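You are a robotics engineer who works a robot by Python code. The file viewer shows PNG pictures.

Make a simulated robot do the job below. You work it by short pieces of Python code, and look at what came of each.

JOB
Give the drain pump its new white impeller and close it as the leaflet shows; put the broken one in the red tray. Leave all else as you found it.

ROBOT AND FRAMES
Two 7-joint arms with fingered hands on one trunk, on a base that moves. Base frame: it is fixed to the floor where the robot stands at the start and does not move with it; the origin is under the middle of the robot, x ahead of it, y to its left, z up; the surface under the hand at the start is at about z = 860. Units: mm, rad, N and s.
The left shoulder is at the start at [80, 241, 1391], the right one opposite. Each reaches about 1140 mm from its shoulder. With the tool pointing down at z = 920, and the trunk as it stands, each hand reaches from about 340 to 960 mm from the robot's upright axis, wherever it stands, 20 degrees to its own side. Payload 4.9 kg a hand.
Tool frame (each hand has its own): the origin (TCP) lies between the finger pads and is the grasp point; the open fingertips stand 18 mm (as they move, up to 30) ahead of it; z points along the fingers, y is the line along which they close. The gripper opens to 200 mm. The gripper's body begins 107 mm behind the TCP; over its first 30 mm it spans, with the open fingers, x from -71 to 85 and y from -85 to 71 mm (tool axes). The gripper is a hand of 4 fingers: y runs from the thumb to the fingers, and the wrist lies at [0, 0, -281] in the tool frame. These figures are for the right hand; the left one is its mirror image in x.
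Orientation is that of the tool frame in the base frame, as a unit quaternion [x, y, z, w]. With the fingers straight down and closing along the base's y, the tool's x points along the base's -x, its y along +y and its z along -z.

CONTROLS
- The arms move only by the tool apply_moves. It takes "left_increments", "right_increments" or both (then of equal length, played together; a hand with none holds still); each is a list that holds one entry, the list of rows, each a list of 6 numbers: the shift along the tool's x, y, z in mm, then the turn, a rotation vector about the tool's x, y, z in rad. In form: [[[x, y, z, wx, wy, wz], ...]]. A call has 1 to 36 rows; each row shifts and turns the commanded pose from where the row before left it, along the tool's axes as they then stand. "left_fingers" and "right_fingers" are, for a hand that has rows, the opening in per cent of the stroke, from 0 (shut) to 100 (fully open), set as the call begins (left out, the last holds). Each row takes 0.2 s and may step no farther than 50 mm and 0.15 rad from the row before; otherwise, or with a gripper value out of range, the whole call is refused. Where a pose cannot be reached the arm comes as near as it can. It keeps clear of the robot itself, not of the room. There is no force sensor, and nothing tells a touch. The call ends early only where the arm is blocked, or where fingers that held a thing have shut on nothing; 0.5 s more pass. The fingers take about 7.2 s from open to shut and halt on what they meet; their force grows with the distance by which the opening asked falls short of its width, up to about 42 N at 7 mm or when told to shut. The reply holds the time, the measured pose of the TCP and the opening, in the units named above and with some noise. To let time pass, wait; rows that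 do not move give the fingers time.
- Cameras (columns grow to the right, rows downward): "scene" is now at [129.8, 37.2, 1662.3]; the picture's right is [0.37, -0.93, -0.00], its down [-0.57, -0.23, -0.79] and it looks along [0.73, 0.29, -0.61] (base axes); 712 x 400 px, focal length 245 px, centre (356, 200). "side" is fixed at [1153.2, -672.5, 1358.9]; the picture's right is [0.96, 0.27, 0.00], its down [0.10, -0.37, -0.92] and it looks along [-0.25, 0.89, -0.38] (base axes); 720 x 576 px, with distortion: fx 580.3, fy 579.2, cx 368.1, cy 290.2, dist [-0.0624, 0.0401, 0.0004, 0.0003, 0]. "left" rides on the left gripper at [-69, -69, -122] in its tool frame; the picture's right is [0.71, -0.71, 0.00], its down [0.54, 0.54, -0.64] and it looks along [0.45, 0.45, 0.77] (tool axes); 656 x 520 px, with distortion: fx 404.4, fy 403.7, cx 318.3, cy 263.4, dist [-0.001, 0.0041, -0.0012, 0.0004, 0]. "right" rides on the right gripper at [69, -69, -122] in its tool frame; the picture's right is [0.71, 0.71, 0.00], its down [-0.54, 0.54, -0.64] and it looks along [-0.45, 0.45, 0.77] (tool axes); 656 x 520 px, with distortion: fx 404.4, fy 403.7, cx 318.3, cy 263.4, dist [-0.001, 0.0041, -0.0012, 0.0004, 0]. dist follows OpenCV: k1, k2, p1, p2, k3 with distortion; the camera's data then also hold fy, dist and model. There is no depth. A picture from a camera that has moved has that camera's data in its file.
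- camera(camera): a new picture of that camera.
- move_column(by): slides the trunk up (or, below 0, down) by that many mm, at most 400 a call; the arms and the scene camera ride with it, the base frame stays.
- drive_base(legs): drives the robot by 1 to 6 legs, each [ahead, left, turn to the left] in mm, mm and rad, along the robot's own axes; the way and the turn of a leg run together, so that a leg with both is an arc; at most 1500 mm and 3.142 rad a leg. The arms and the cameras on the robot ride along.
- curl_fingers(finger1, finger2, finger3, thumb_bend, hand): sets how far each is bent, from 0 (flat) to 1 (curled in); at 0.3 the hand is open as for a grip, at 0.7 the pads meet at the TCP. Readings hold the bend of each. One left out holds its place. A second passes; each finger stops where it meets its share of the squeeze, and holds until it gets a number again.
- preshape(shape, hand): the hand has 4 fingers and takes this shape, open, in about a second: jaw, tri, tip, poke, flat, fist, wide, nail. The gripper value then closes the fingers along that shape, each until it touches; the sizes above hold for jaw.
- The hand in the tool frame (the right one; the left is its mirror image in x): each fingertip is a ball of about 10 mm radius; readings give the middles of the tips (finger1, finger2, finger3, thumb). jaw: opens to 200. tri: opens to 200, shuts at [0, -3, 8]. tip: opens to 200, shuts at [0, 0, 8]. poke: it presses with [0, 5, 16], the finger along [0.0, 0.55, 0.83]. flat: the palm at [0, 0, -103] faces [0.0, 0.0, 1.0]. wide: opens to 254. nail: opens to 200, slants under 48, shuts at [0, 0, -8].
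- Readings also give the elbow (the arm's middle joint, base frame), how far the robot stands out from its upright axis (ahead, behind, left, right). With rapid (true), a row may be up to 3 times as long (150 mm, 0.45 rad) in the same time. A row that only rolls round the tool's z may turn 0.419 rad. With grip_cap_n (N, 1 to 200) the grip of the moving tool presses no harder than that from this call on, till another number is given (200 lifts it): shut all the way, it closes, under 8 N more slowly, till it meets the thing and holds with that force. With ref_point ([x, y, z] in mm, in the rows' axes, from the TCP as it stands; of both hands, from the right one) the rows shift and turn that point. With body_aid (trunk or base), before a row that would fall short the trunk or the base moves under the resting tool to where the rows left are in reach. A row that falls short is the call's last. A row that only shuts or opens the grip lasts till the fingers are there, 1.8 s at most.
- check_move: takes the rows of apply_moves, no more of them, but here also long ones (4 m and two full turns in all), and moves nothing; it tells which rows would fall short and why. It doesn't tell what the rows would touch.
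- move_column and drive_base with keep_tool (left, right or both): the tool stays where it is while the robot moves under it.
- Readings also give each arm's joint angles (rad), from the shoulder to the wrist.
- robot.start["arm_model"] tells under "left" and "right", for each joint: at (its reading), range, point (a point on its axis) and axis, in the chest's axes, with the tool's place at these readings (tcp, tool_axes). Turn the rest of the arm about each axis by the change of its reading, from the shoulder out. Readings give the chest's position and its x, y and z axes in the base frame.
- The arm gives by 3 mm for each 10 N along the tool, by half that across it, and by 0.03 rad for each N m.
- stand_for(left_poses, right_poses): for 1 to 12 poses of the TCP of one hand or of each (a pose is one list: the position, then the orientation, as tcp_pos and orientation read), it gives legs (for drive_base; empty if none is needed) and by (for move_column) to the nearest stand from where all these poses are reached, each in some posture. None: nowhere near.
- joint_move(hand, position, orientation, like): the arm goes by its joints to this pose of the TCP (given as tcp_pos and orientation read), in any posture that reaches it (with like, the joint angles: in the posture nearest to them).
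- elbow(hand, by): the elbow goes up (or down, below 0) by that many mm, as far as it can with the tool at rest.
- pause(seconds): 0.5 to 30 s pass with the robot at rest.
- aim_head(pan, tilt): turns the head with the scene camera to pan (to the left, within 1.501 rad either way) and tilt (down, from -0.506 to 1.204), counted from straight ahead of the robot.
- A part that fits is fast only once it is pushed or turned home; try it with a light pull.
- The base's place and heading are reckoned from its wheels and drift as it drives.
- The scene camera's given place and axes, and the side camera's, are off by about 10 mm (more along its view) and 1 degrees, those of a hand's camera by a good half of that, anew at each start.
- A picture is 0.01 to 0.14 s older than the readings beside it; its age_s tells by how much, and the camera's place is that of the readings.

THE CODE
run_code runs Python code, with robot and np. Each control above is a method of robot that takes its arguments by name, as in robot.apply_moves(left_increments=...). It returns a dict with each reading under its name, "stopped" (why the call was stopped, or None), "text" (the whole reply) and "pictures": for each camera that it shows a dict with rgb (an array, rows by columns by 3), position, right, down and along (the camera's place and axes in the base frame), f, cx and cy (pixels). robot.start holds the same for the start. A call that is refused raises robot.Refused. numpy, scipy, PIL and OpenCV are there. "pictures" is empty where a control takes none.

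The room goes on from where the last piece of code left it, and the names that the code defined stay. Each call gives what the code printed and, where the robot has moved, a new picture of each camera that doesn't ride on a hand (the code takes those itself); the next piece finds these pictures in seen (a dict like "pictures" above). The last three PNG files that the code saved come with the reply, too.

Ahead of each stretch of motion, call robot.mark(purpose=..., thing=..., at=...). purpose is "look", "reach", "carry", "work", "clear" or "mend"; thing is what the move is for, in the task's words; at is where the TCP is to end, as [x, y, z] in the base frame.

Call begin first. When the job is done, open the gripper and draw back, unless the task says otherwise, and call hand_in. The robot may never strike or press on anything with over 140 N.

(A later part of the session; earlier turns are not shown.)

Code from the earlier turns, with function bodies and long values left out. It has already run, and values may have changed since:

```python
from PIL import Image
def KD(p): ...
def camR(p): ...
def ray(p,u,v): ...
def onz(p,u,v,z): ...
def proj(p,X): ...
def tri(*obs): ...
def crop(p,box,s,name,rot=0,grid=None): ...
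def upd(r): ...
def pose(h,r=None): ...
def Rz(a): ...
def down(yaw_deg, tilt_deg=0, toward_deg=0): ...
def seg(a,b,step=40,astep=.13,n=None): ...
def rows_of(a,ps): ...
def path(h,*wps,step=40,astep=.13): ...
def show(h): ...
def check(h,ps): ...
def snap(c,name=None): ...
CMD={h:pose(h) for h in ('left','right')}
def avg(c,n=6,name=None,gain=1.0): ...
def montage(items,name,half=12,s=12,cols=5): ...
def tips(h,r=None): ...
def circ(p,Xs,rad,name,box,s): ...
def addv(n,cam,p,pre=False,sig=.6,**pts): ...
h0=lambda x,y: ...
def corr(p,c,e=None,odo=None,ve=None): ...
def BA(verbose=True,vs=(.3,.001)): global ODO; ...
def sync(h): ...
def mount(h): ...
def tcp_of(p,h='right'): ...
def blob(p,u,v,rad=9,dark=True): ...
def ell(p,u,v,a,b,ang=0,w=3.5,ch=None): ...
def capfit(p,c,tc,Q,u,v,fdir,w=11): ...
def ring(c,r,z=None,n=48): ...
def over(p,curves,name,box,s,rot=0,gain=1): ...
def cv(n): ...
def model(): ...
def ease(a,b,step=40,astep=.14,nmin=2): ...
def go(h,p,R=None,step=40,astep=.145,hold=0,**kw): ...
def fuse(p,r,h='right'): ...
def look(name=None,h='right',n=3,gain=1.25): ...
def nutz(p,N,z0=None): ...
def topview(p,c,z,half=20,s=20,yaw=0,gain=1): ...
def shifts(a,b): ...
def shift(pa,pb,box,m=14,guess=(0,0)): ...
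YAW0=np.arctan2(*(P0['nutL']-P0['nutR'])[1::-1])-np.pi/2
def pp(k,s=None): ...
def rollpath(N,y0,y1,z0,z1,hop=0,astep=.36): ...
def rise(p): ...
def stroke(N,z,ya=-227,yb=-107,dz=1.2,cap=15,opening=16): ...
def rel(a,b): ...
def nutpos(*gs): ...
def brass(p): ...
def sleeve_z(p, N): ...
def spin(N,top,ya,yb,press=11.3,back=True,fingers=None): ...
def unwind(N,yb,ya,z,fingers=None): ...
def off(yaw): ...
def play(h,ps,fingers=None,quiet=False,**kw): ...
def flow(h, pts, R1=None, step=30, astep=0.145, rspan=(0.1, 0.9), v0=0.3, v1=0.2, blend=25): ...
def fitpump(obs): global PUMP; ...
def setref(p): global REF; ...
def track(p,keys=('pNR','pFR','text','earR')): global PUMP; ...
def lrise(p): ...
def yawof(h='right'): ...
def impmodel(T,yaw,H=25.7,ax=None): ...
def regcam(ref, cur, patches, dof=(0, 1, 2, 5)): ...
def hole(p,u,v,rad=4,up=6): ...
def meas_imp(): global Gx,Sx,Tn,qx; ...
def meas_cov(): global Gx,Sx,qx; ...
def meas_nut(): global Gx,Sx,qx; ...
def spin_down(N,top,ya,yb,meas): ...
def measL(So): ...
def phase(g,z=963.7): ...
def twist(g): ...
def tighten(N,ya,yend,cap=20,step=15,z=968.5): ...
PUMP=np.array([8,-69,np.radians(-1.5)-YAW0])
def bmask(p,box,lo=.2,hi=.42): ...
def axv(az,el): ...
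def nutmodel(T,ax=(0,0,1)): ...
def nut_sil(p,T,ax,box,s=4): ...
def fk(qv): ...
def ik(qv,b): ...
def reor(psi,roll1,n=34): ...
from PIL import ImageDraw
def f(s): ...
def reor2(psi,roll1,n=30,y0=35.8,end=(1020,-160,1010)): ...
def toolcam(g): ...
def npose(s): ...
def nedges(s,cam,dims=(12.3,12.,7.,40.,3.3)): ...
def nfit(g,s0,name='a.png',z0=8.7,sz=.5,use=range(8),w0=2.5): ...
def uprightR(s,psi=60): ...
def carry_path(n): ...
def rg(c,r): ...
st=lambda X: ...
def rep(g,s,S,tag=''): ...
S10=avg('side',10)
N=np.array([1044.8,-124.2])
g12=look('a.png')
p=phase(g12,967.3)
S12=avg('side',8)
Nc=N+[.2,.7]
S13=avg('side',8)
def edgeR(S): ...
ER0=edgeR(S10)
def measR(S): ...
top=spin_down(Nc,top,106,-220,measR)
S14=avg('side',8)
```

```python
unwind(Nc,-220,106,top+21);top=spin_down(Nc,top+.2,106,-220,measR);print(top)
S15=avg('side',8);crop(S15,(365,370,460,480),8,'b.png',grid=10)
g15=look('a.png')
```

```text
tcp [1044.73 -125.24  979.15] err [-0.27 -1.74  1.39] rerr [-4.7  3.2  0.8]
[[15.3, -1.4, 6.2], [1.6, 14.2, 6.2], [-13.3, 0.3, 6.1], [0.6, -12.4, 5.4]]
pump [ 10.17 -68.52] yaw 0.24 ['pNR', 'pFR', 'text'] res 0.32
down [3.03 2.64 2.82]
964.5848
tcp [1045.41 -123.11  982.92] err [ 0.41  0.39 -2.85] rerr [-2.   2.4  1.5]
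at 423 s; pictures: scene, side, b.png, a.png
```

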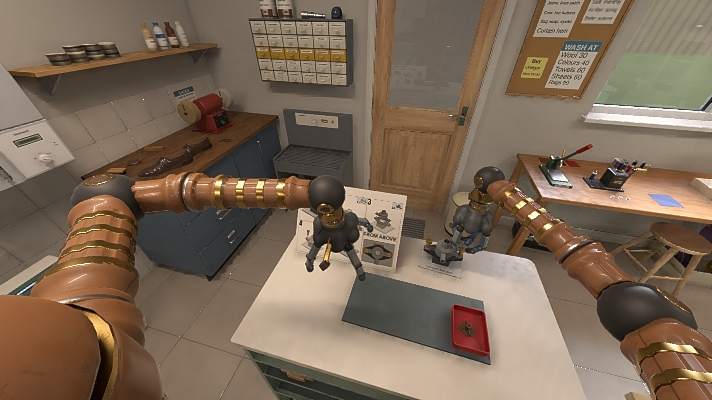

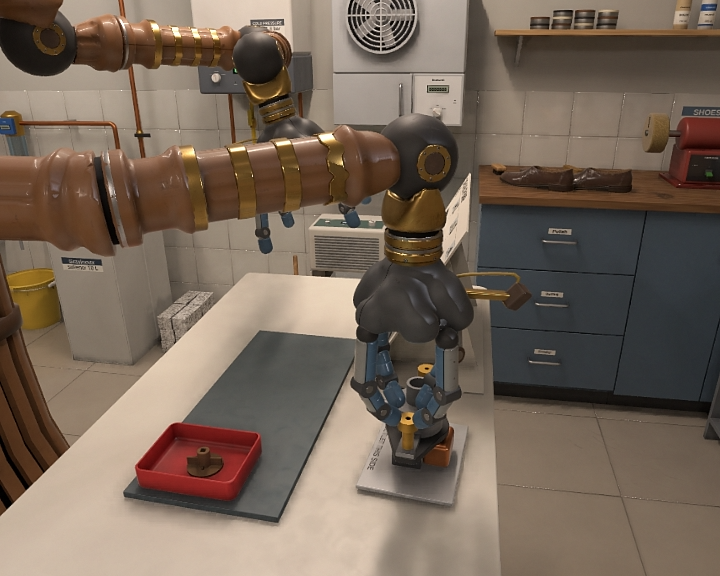

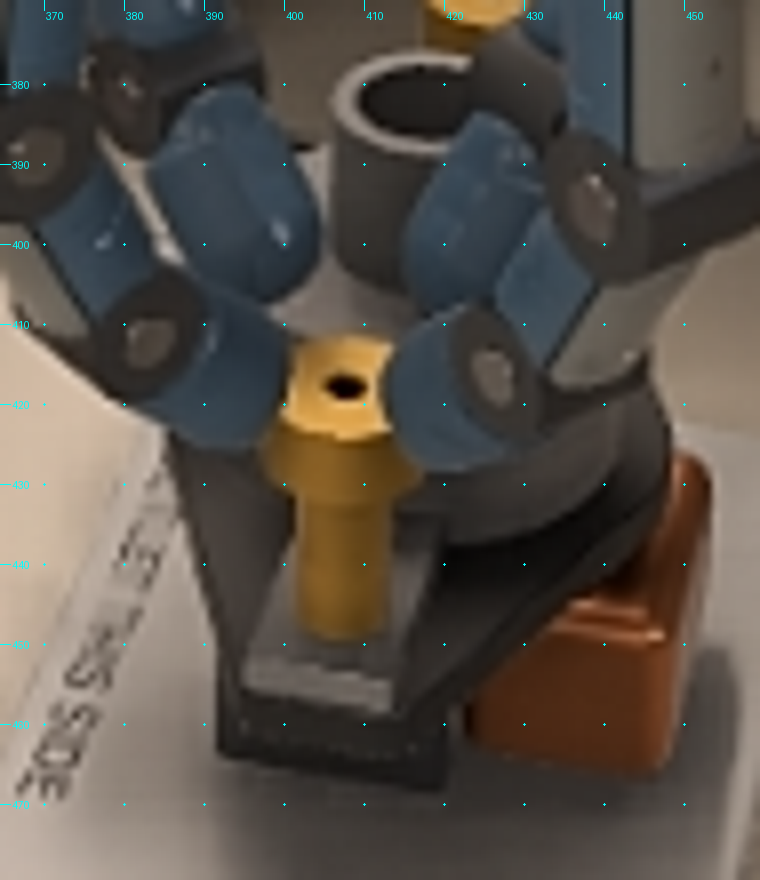

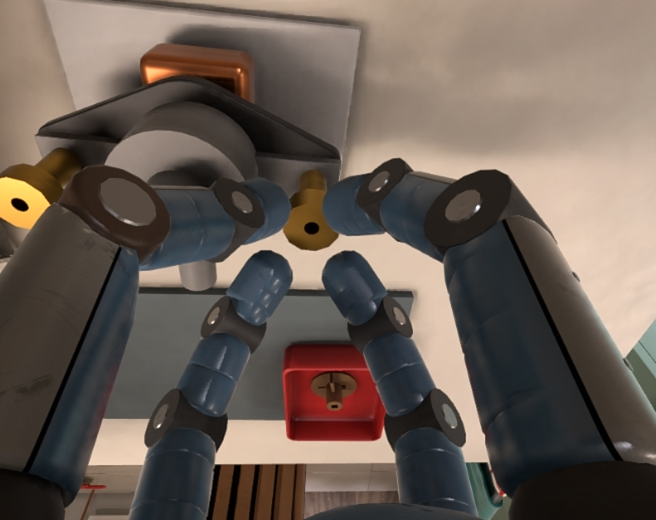

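```python
unwind(Nc,-220,106,top+21.5);top=spin_down(Nc,top+.2,106,-220,measR);print(top)
S16=avg('side',8);crop(S16,(365,370,460,480),8,'b.png',grid=10)
g16=look('a.png')
ims=[np.array(over(corr(x,'right'),[],None,(280,150,350,260),8,gain=1.6)) for x in (g15,g16)]
Image.fromarray(np.hstack(ims)).save('c.png')
```

```text
tcp [1044.46 -124.93  979.36] err [-0.54 -1.43  2.58] rerr [-6.  -0.8 -4.4]
[[13.8, -1.8, 6.4], [0.7, 14.0, 5.8], [-13.3, 1.1, 5.8], [0.4, -12.4, 5.7]]
pump [ 10.17 -68.7 ] yaw 0.27 ['pNR', 'pFR', 'text'] res 0.58
down [3.71 3.39 3.64]
963.7567999999999
tcp [1045.3  -122.71  982.2 ] err [ 0.3   0.79 -2.58] rerr [-3.8  0.9 -2.5]
at 433 s; pictures: scene, side, b.png, a.png, c.png
```

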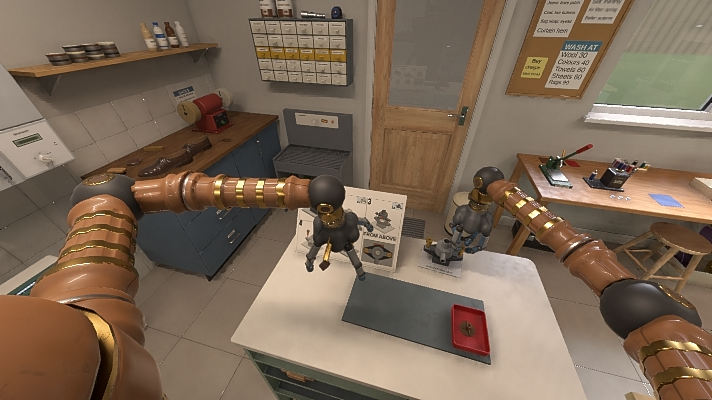

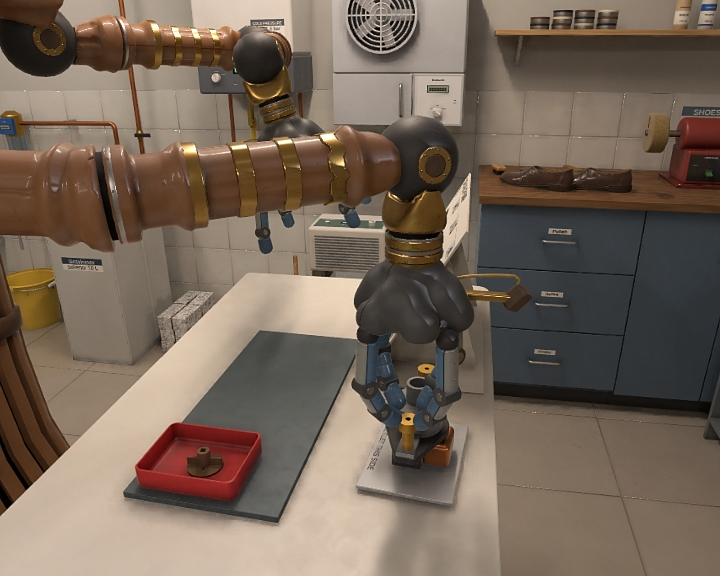

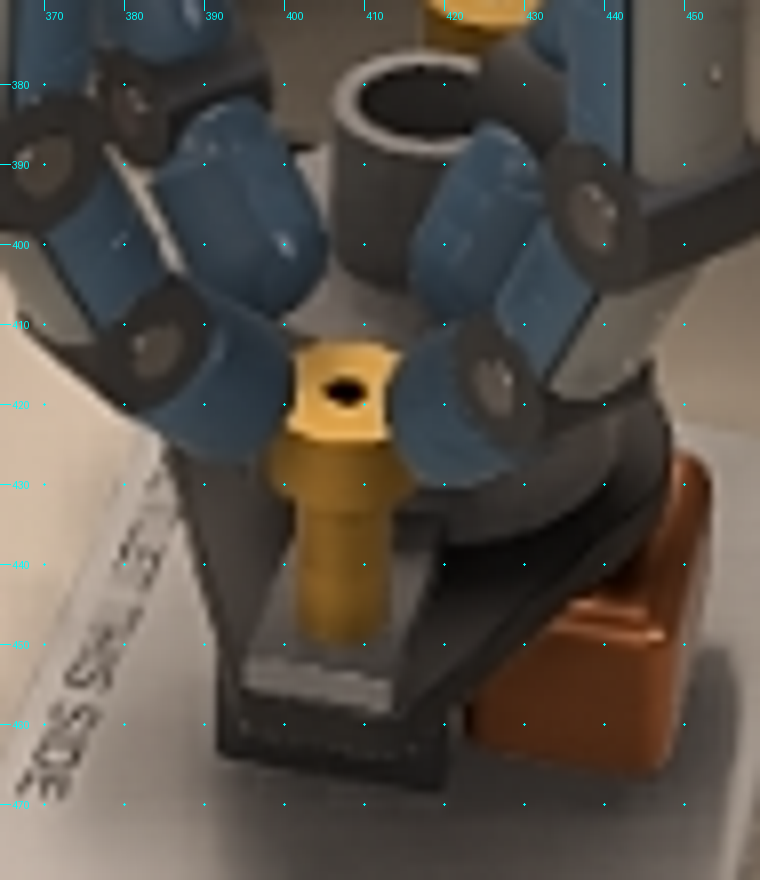

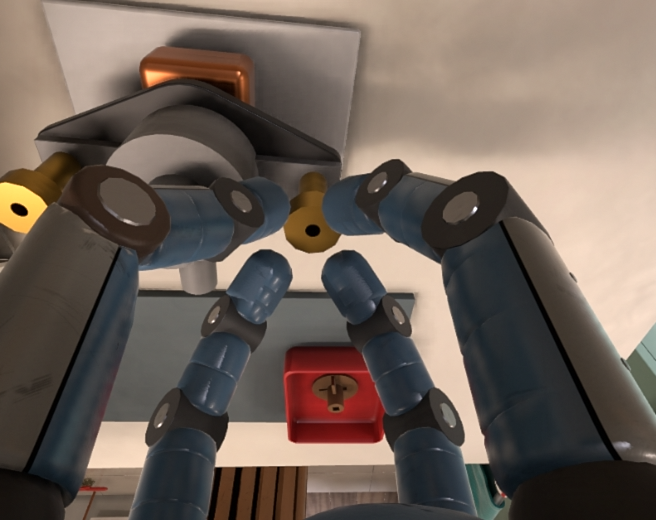

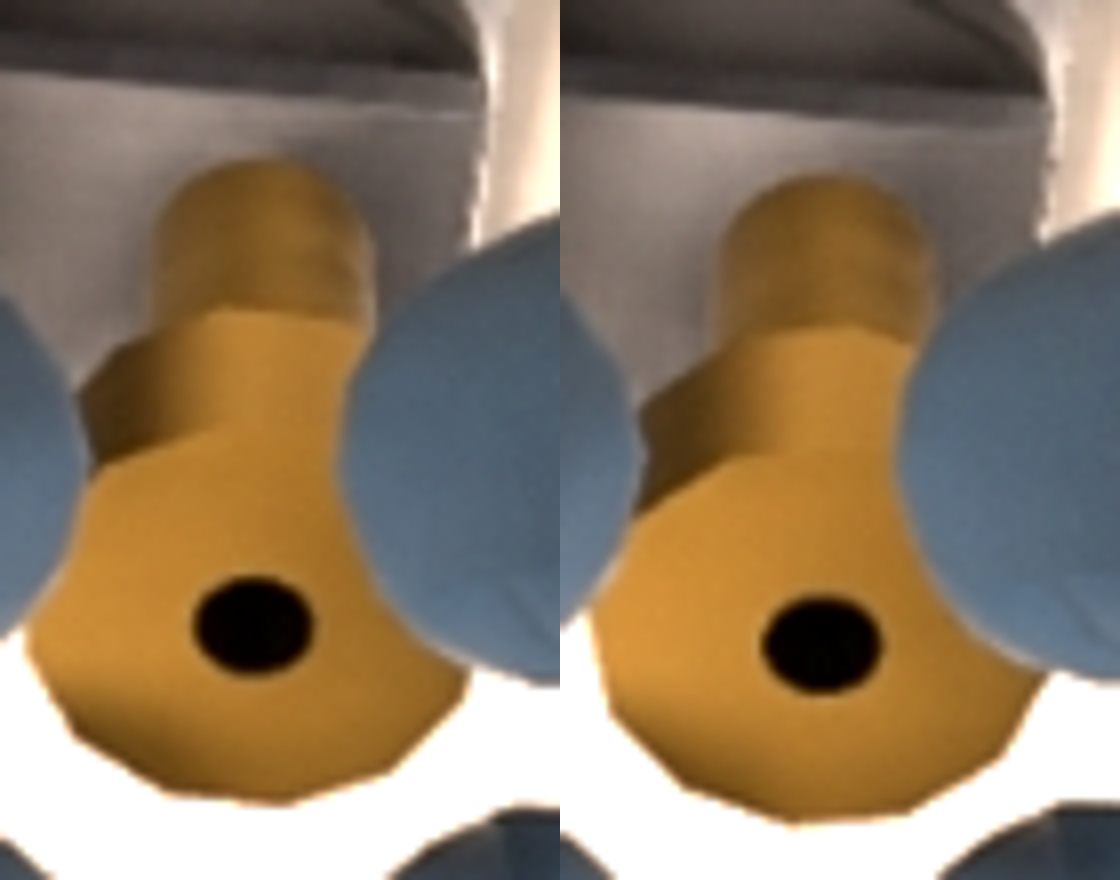

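```python
ps=rollpath(Nc,-220,-120,985,982,astep=.41)
ps+=[(np.r_[Nc,z],down(-120)) for z in (977,972,969.5,969)]
play('right',ps,fingers=17)
g17=look();a,Q=g17['tcp'];print(onz(corr(g17,'right'),*blob(g17,307,250,12),963.8)-a)
y=tighten(Nc,-120,-220,cap=12,step=20,z=969.5)
S17=avg('side',8);print(measR(S17));crop(S17,(365,370,460,480),8,'b.png',grid=10)
```

```text
right t 435.2 pos [1045.7 -123.7  967. ] err [ 0.7 -0.2 -2. ] rerr [ 0.003 -0.001  0.   ] w 33.5 q [0.346, 1.325, -1.485, 1.026, 1.316, -1.51, 1.199]
tcp [1046.17 -123.67  966.85] err [ 1.17 -0.17 -2.15] rerr [ 2.7  0.7 -0.1]
[-0.325 -0.039 -3.054]
tcp [1046.17 -123.67  966.85] err [ 1.17 -0.17 -2.15] rerr [ 2.7  0.7 -0.1]
(27, np.float64(0.047))
pump [ 10.22 -68.65] yaw -0.09 ['pNR', 'pFR'] res 0.47
tcp [1045.34 -124.66  966.67] err [ 0.34 -1.16 -3.33] rerr [-1.3  3.3 -3.8]
pump [ 10.02 -68.4 ] yaw 0.23 ['pNR', 'pFR'] res 0.32
-140 (12, np.float64(0.04)) lag 5 twist -0.2 [[19.7, -0.1, 8.2], [0.4, 19.6, 7.7], [-18.0, 0.4, 8.3], [0.1, -18.7, 8.1]]
tcp [1045.52 -125.1   966.67] err [ 0.52 -1.6  -3.33] rerr [-2.   4.3 -6.8]
pump [  9.88 -68.26] yaw 0.42 ['pNR', 'pFR'] res 0.21
-160 (20, np.float64(0.042)) lag -2 twist -0.1 [[19.7, -0.1, 8.2], [-0.1, 19.1, 7.9], [-18.8, -0.1, 8.0], [-0.5, -18.4, 7.6]]
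tcp [1045.32 -124.19  966.87] err [ 0.32 -0.69 -3.13] rerr [-3.1  1.5 -2.7]
pump [ 10.21 -68.55] yaw 0.01 ['pNR', 'pFR'] res 0.38
-180 (0, np.float64(0.045)) lag 0 twist 0.05 [[18.9, 0.5, 7.7], [-0.1, 19.1, 7.9], [-18.8, -0.1, 8.0], [-0.5, -18.4, 7.6]]
tcp [1045.56 -124.2   966.76] err [ 0.56 -0.7  -3.24] rerr [-0.5 -0.1 -5.7]
pump [ 10.18 -68.47] yaw 0.14 ['pNR', 'pFR'] res 0.28
-200 (9, np.float64(0.043)) lag -1 twist 0.05 [[18.9, 0.5, 7.7], [-0.1, 19.1, 7.9], [-18.8, -0.1, 8.0], [-0.5, -18.4, 7.6]]
tcp [1045.48 -124.55  966.55] err [ 0.48 -1.05 -3.45] rerr [-0.8  1.8 -7.4]
pump [ 10.13 -68.41] yaw 0.22 ['pNR', 'pFR'] res 0.24
-220 (20, np.float64(0.047)) lag 1 twist 0.05 [[18.9, 0.5, 7.7], [-0.1, 19.1, 7.9], [-18.8, -0.1, 8.0], [-0.5, -18.4, 7.6]]
down [4.29 3.6  3.95]
963.4531999999999
at 441 s; pictures: scene, side, a.png, b.png
```

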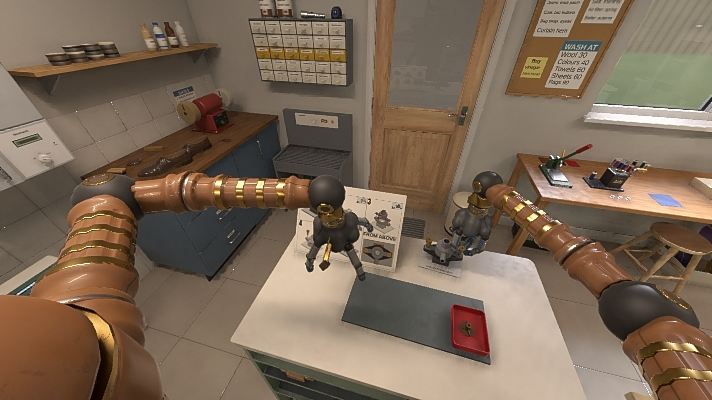

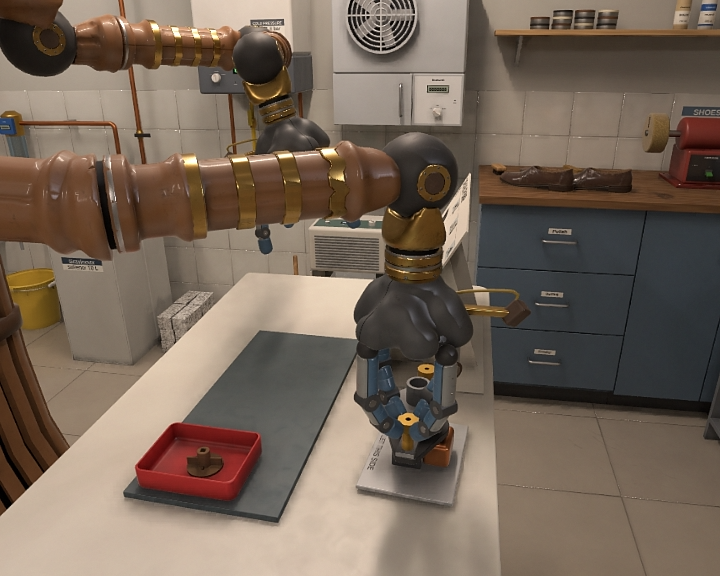

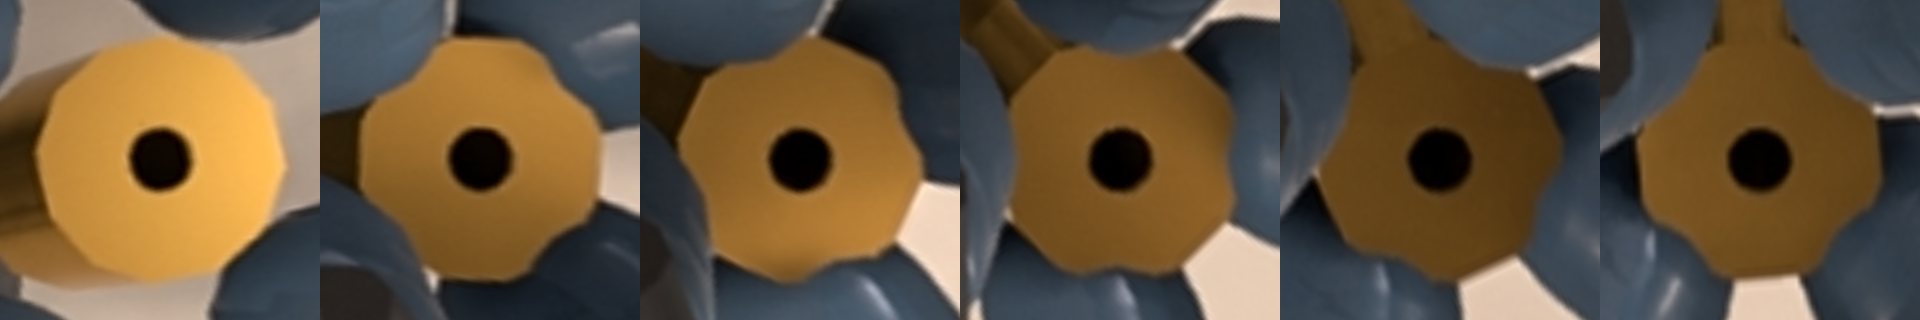

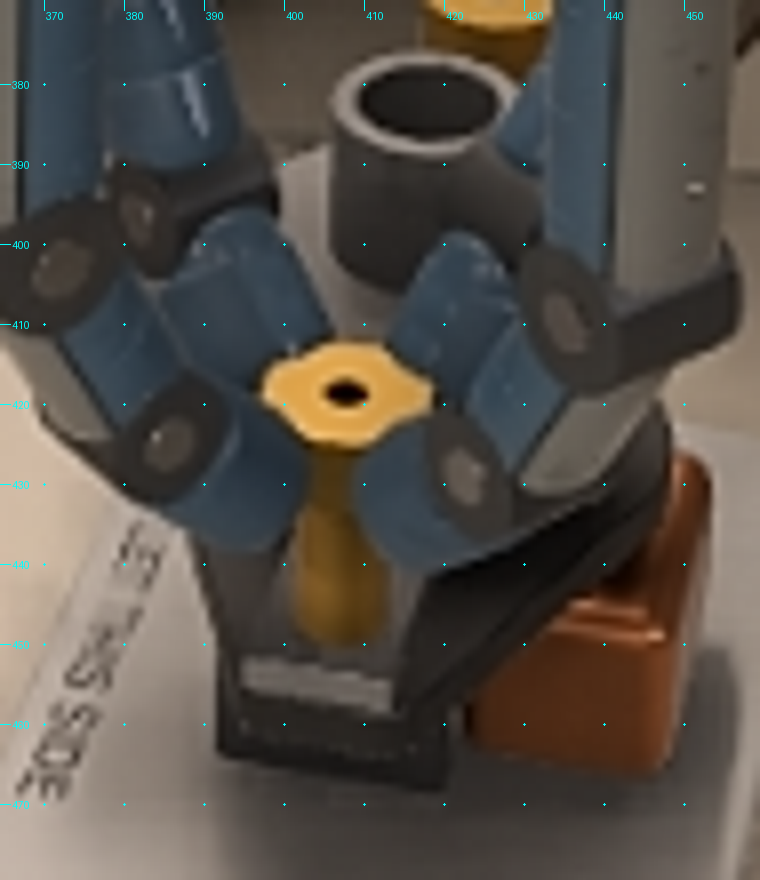

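```python
def regrip(yb,ya,z=971):
    zc=CMD['right'][0][2]
    ps=[(np.r_[Nc,zc],down(yb)),(np.r_[Nc,zc+1],down(yb)),(np.r_[Nc,z+4],down(yb))]+rollpath(Nc,yb,ya,z,z,hop=5,astep=.41)
    play('right',ps,fingers=16,quiet=True)
regrip(-220,-120)
y=tighten(Nc,-120,-220,cap=13,step=14.2,z=968.5)
S18=avg('side',8);print(measR(S18));crop(S18,(365,370,460,480),8,'b.png',grid=10)
```

```text
tcp [1044.89 -123.75  967.69] err [-0.11 -0.25 -3.31] rerr [ 2.8  2.3 -2.9]
(19, np.float64(0.044))
pump [ 10.31 -68.65] yaw -0.08 ['pNR', 'pFR'] res 0.43
tcp [1044.54 -123.99  967.12] err [-0.46 -0.49 -2.7 ] rerr [ 1.5 -1.5 -1.8]
pump [ 10.25 -68.43] yaw 0.21 ['pNR', 'pFR'] res 0.17
-134.2 (17, np.float64(0.038)) lag 12.199999999999989 twist -0.58 [[18.9, -0.9, 7.6], [0.7, 19.6, 7.9], [-19.8, 1.0, 8.3], [0.3, -17.9, 6.6]]
tcp [1044.39 -123.81  966.46] err [-0.61 -0.31 -3.36] rerr [-1.8 -4.9 -0.4]
pump [ 10.05 -68.36] yaw 0.28 ['pNR', 'pFR'] res 0.23
-148.39999999999998 (3, np.float64(0.044)) lag 0.19999999999998863 twist -0.58 [[18.9, -0.9, 7.6], [0.7, 19.6, 7.9], [-19.8, 1.0, 8.3], [0.3, -17.9, 6.6]]
tcp [1044.54 -123.62  966.67] err [-0.46 -0.12 -3.15] rerr [-0.9  2.4 -2.3]
pump [ 10.01 -68.25] yaw 0.35 ['pNR', 'pFR'] res 0.2
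-162.59999999999997 (20, np.float64(0.053)) lag 1.1999999999999886 twist -0.78 [[19.0, -1.1, 6.3], [0.7, 19.6, 7.9], [-18.3, 1.6, 7.4], [0.3, -17.9, 6.6]]
tcp [1045.2  -123.98  966.84] err [ 0.2  -0.48 -2.98] rerr [-2.2  2.8  1.3]
pump [ 10.23 -68.51] yaw 0.08 ['pNR', 'pFR'] res 0.31
-176.79999999999995 (8, np.float64(0.047)) lag 2.1999999999999886 twist -0.75 [[19.0, -1.1, 6.3], [0.7, 19.3, 8.6], [-17.8, 1.5, 7.7], [0.3, -17.9, 6.6]]
tcp [1045.03 -123.47  966.56] err [ 0.03  0.03 -3.25] rerr [-2.3 -0.1 -0.3]
pump [ 10.15 -68.56] yaw 0.05 ['pNR', 'pFR'] res 0.4
-190.99999999999994 (23, np.float64(0.029)) lag -0.8000000000000114 twist -0.33 [[18.5, 0.6, 6.2], [0.7, 19.3, 8.6], [-17.8, 1.5, 7.7], [0.3, -17.9, 6.6]]
tcp [1044.96 -124.1   966.78] err [-0.04 -0.6  -3.03] rerr [ 1.1 -2.4  6.5]
pump [ 10.15 -68.46] yaw 0.18 ['pNR', 'pFR'] res 0.27
-205.19999999999993 (9, np.float64(0.024)) lag 0.19999999999998863 twist -0.85 [[19.2, -0.6, 8.7], [1.0, 18.6, 6.9], [-17.8, 1.5, 7.7], [-0.3, -18.4, 7.9]]
tcp [1044.71 -123.73  967.04] err [-0.29 -0.23 -2.77] rerr [-1.8 -2.   7.2]
pump [ 10.06 -68.34] yaw 0.26 ['pNR', 'pFR'] res 0.27
-219.39999999999992 (23, np.float64(0.03)) lag -1.8000000000000114 twist -0.8 [[19.2, -0.6, 8.7], [1.9, 18.9, 8.2], [-18.1, 1.0, 8.2], [0.3, -18.8, 8.1]]
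down [4.27 3.71 4.18]
963.2185999999999
at 452 s; pictures: scene, side, b.png
```

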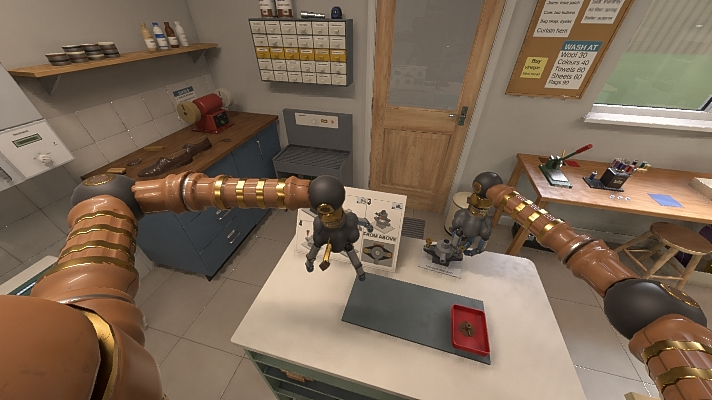

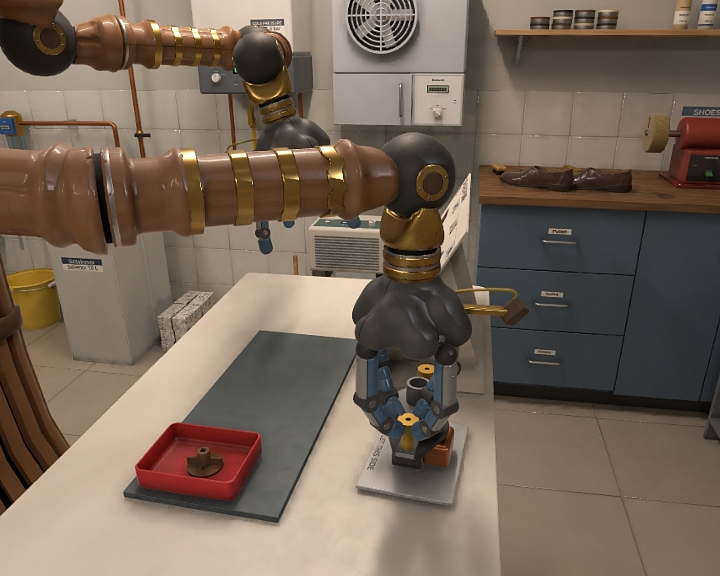

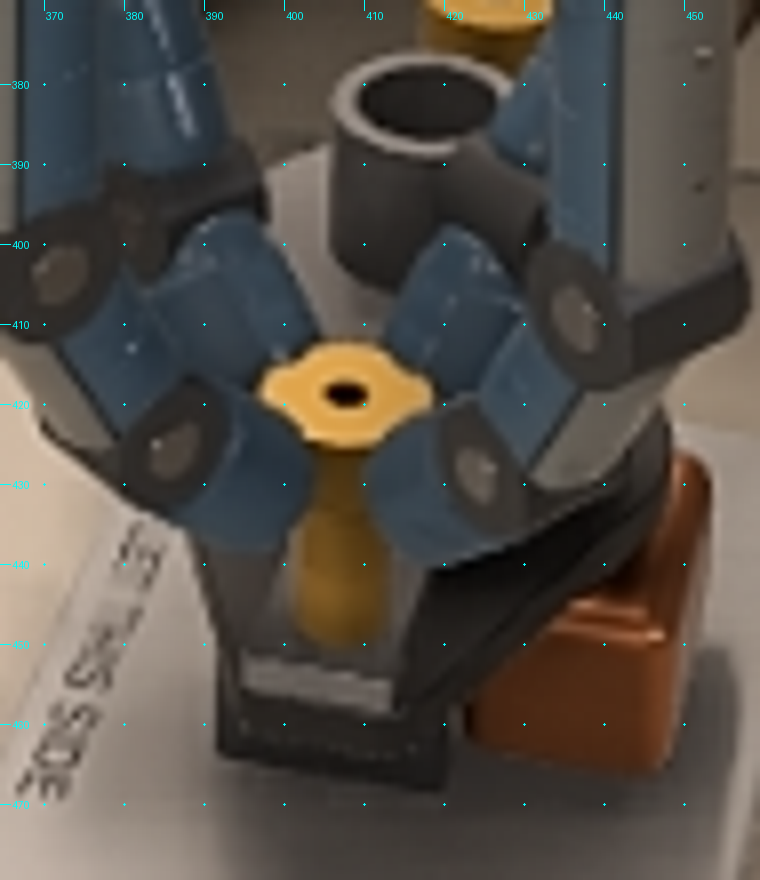

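```python
im=np.array(Image.open('a.png'));Image.fromarray(np.vstack([im[:,:1280],im[:,1280:]])).save('c.png')
regrip(-219.4,-125)
g=look();p=phase(g,963.3);print(p[:2]);a,Q=g['tcp'];print(onz(corr(g,'right'),*blob(g,307,250,12),963.3)-a)
IM=[p[2]];PH=p[0];Y=-125
play('right',[(np.r_[Nc,970.5],down(Y))]*4,fingers=0,grip_cap_n=18,quiet=True)
def stepturn(d,**kw):
    global Y,PH
    yn=Y-d;play('right',[(np.r_[Nc,969.8],down(a)) for a in np.linspace(Y,yn,3)[1:]],quiet=True,**kw)
    g=look();p=phase(g,963.3);So=avg('side',5);track(So,('pNR','pFR','text'));turned=(PH-p[0]+5)%30-5
    print('yaw',yn,'phase',p[:2],'turned',turned,'of',d,'twist',twist(g),g['tips'].tolist());IM.append(p[2]);Y=yn;PH=p[0];return turned,g
t,g=stepturn(16)
for k in range(4):
    t,g=stepturn(11)
    if t<6 or abs(np.degrees(YAW0+PUMP[2])-.2)>.9: break
Image.fromarray(np.hstack(IM[-6:])).save('a.png');Image.fromarray(g['rgb']).save('b.png')
```

```text
tcp [1046.1  -121.81  967.22] err [ 1.1   1.69 -3.78] rerr [2.2 1.6 2.1]
(14, np.float64(0.046))
[-0.887 -1.758 -3.925]
tcp [1044.99 -124.07  966.43] err [-0.01 -0.57 -3.37] rerr [-1.8 -0.8  7.6]
pump [ 10.21 -68.49] yaw 0.1 ['pNR', 'pFR'] res 0.3
yaw -141 phase (16, np.float64(0.025)) turned -2 of 16 twist -2.68 [[18.1, -3.2, 6.4], [4.5, 19.0, 7.6], [-19.3, 3.6, 8.1], [0.6, -17.7, 7.0]]
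tcp [1046.41 -122.07  966.9 ] err [ 1.41  1.43 -2.9 ] rerr [-1.3 -1.6  9.2]
pump [ 10.04 -68.4 ] yaw 0.05 ['pNR', 'pFR'] res 0.32
yaw -152 phase (13, np.float64(0.03)) turned 3 of 11 twist -0.55 [[16.8, 0.0, 7.0], [4.5, 19.0, 7.6], [-19.8, -1.9, 7.8], [0.4, -17.4, 7.0]]
at 459 s; pictures: scene, side, c.png, a.png, b.png
```

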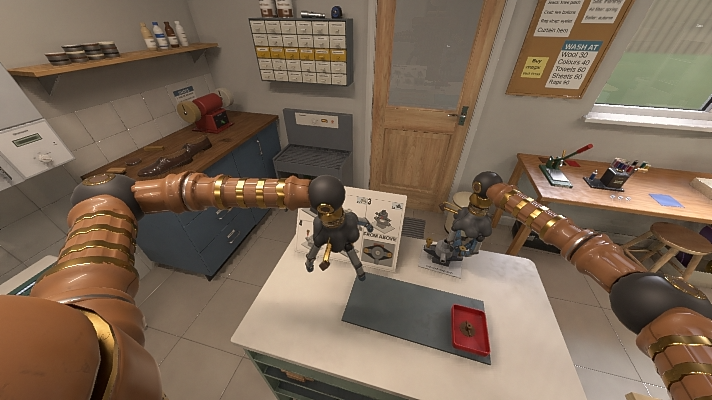

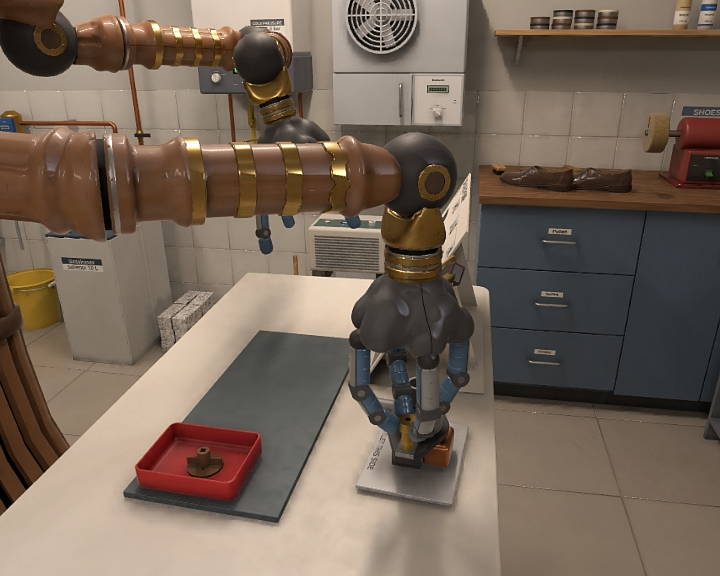

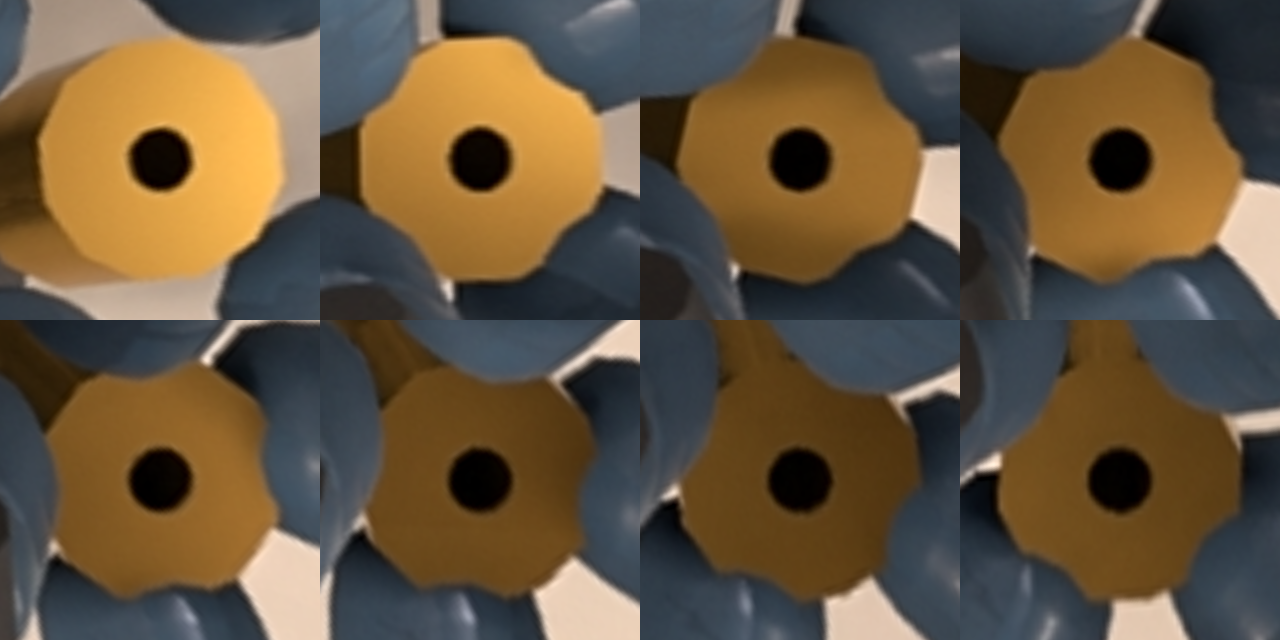

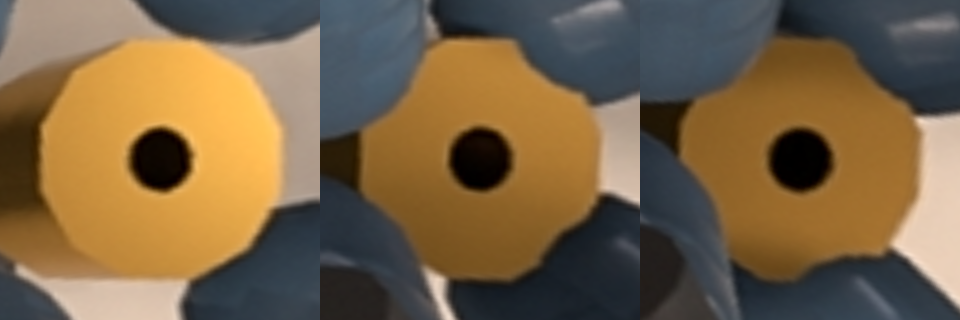

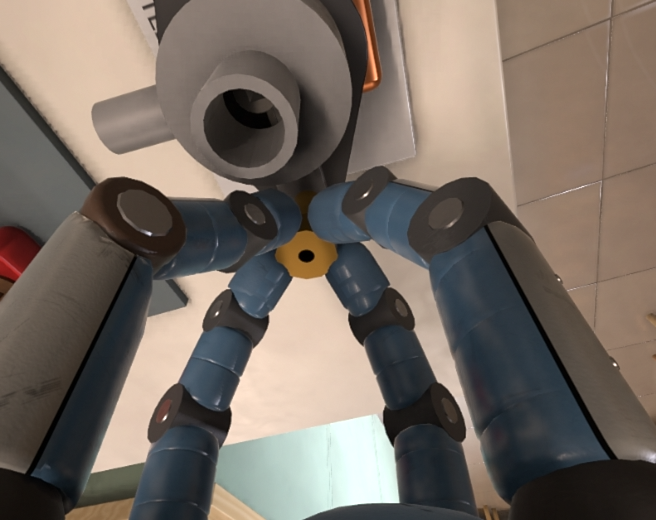

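```python
Nc=N+[.1,.2]
play('right',[(np.r_[Nc,970.],down(Y))]*2,fingers=14,quiet=True)
g=look();p=phase(g,963.3);print(p[:2]);a,Q=g['tcp'];print(onz(corr(g,'right'),*blob(g,307,250,12),963.3)-a,g['tips'].tolist())
IM=[p[2]];PH=p[0]
play('right',[(np.r_[Nc,970.],down(Y))]*3,fingers=0,grip_cap_n=27,quiet=True)
t,g=stepturn(10)
Image.fromarray(np.hstack(IM[-6:])).save('a.png');Image.fromarray(g['rgb']).save('b.png')
```

```text
tcp [1044.14 -123.63  967.44] err [-0.76  0.37 -2.56] rerr [-1.5 -0.7 -2.7]
(13, np.float64(0.047))
[ 0.912 -0.561 -4.143] [[23.0, 1.0, 7.3], [1.5, 23.6, 7.7], [-24.2, -0.9, 7.8], [-0.3, -22.8, 7.8]]
tcp [1044.34 -125.07  966.46] err [-0.56 -1.07 -3.34] rerr [-2.6 -0.8 -2.3]
pump [ 10.16 -68.85] yaw 0.41 ['pNR', 'pFR'] res 0.2
yaw -162 phase (18, np.float64(0.016)) turned -5 of 10 twist -1.68 [[19.1, -2.4, 6.9], [2.9, 19.4, 6.9], [-16.7, 1.5, 6.9], [0.1, -16.8, 7.0]]
at 463 s; pictures: scene, side, a.png, b.png
```

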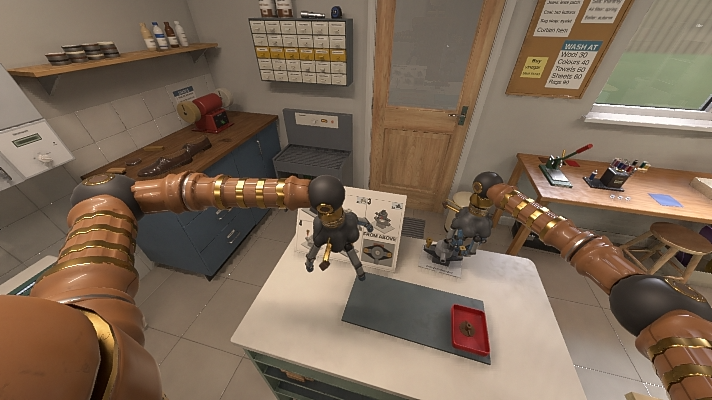

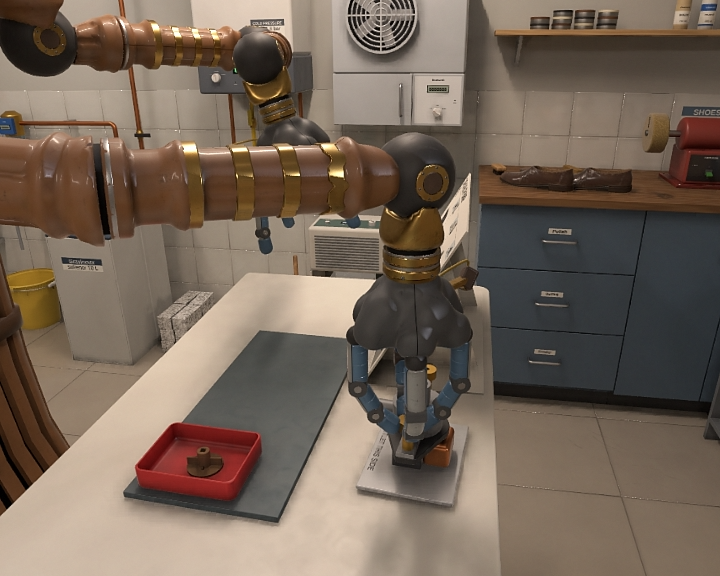

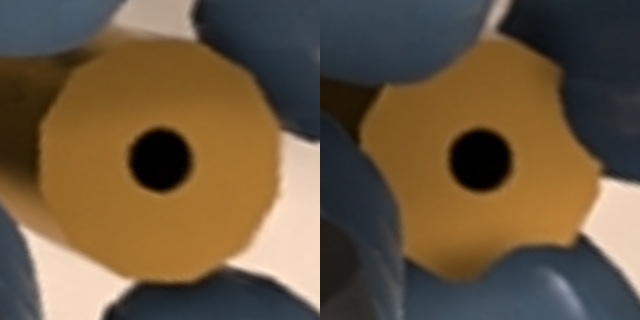

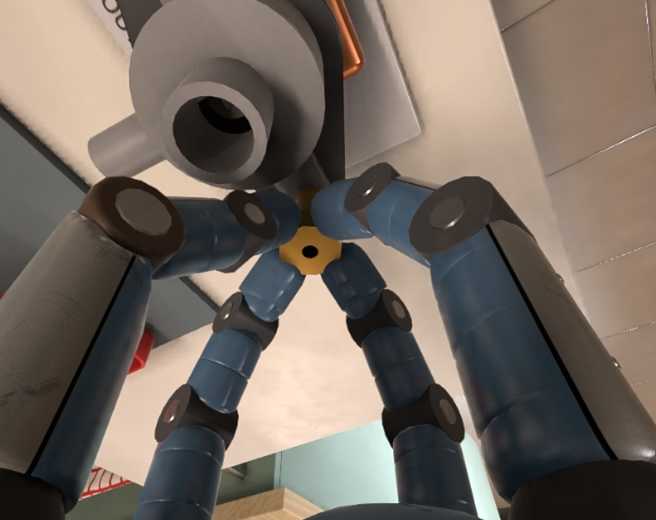

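```python
def phview(g,z=963.3,s=20):
    q=corr(g,'right');c=onz(q,*blob(g,308,252,12),z);I=Image.fromarray(topview(q,c,z,16,s,gain=1.3));d=ImageDraw.Draw(I);m=16*s
    for k in range(12):
        t=np.radians(30*k+np.degrees(YAW0+PUMP[2]));d.line([(m-r*s*np.sin(t),m-r*s*np.cos(t)) for r in (9,11)],fill='cyan');d.line([(m-r*s*np.sin(t),m-r*s*np.cos(t)) for r in (13.5,15)],fill='cyan')
    return np.array(I)
gp=g
t,g=stepturn(7)
Image.fromarray(np.hstack([phview(gp),phview(g)])).save('a.png');Image.fromarray(g['rgb']).save('b.png')
```

```text
tcp [1044.33 -124.81  966.32] err [-0.57 -0.81 -3.48] rerr [-3.5  1.5  7.1]
pump [ 10.08 -68.93] yaw 0.15 ['pNR', 'pFR'] res 0.14
yaw -169 phase (18, np.float64(0.026)) turned 0 of 7 twist -2.77 [[17.1, -3.3, 6.6], [4.3, 18.6, 7.6], [-18.1, 3.6, 7.1], [0.1, -16.8, 7.0]]
at 464 s; pictures: scene, side, a.png, b.png
```

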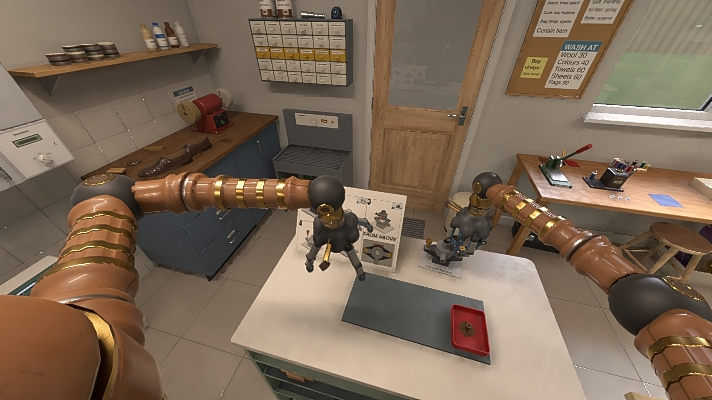

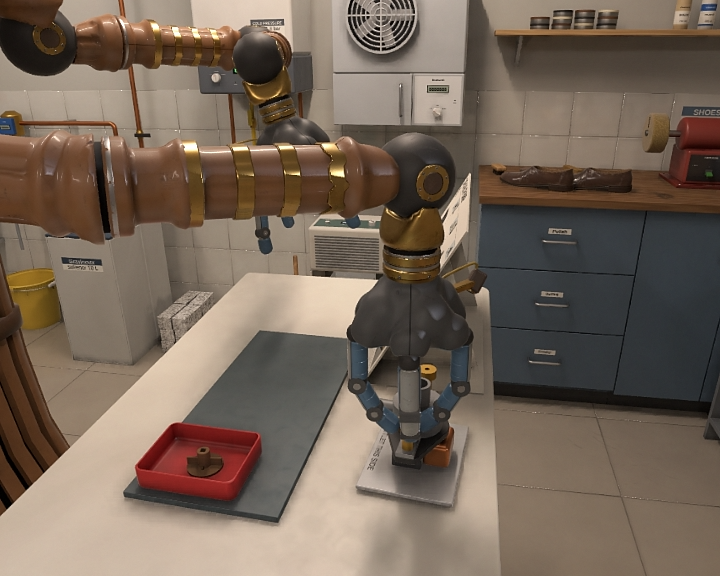

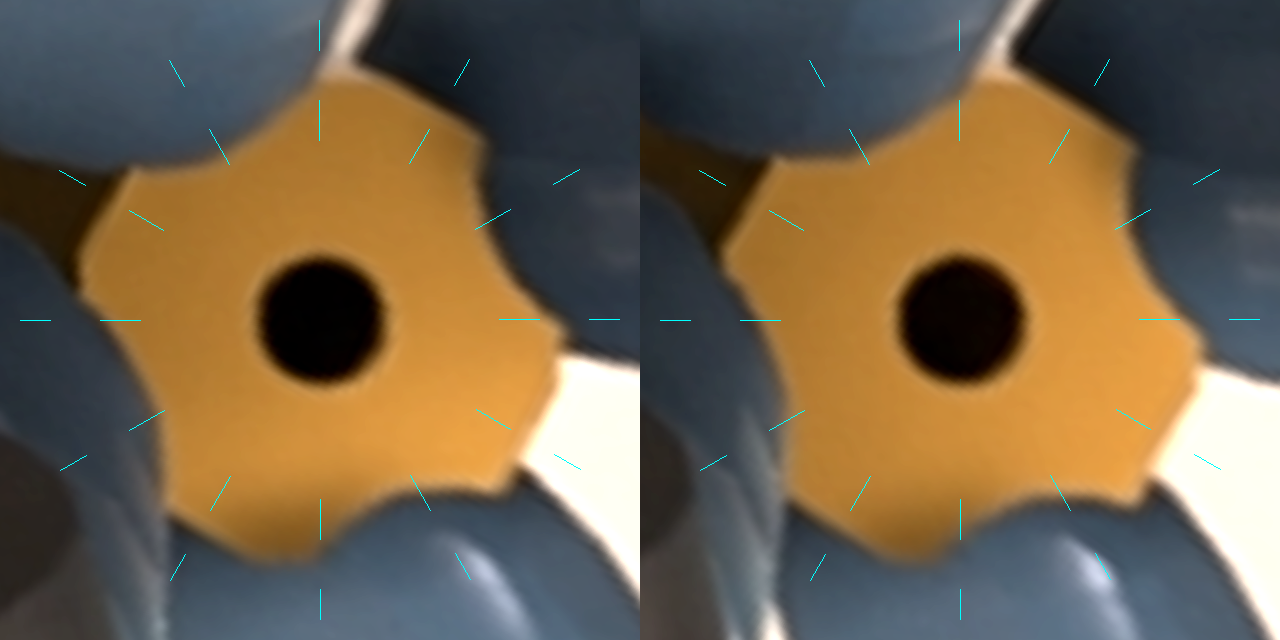

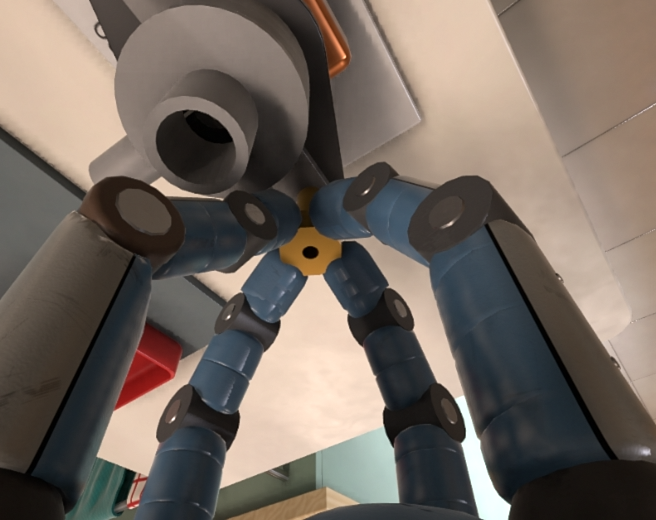

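```python
gp=g
t,g=stepturn(5)
Image.fromarray(np.hstack([phview(gp),phview(g)])).save('a.png');Image.fromarray(g['rgb']).save('b.png')
```

```text
tcp [1044.63 -123.89  966.37] err [-0.27  0.11 -3.43] rerr [0.5 3.6 8.4]
pump [ 10.25 -69.06] yaw 0.0 ['pNR', 'pFR'] res 0.18
yaw -174 phase (14, np.float64(0.033)) turned 4 of 5 twist -2.77 [[17.1, -3.3, 6.6], [4.3, 18.6, 7.6], [-18.1, 3.6, 7.1], [0.1, -16.8, 7.0]]
at 465 s; pictures: scene, side, a.png, b.png
```

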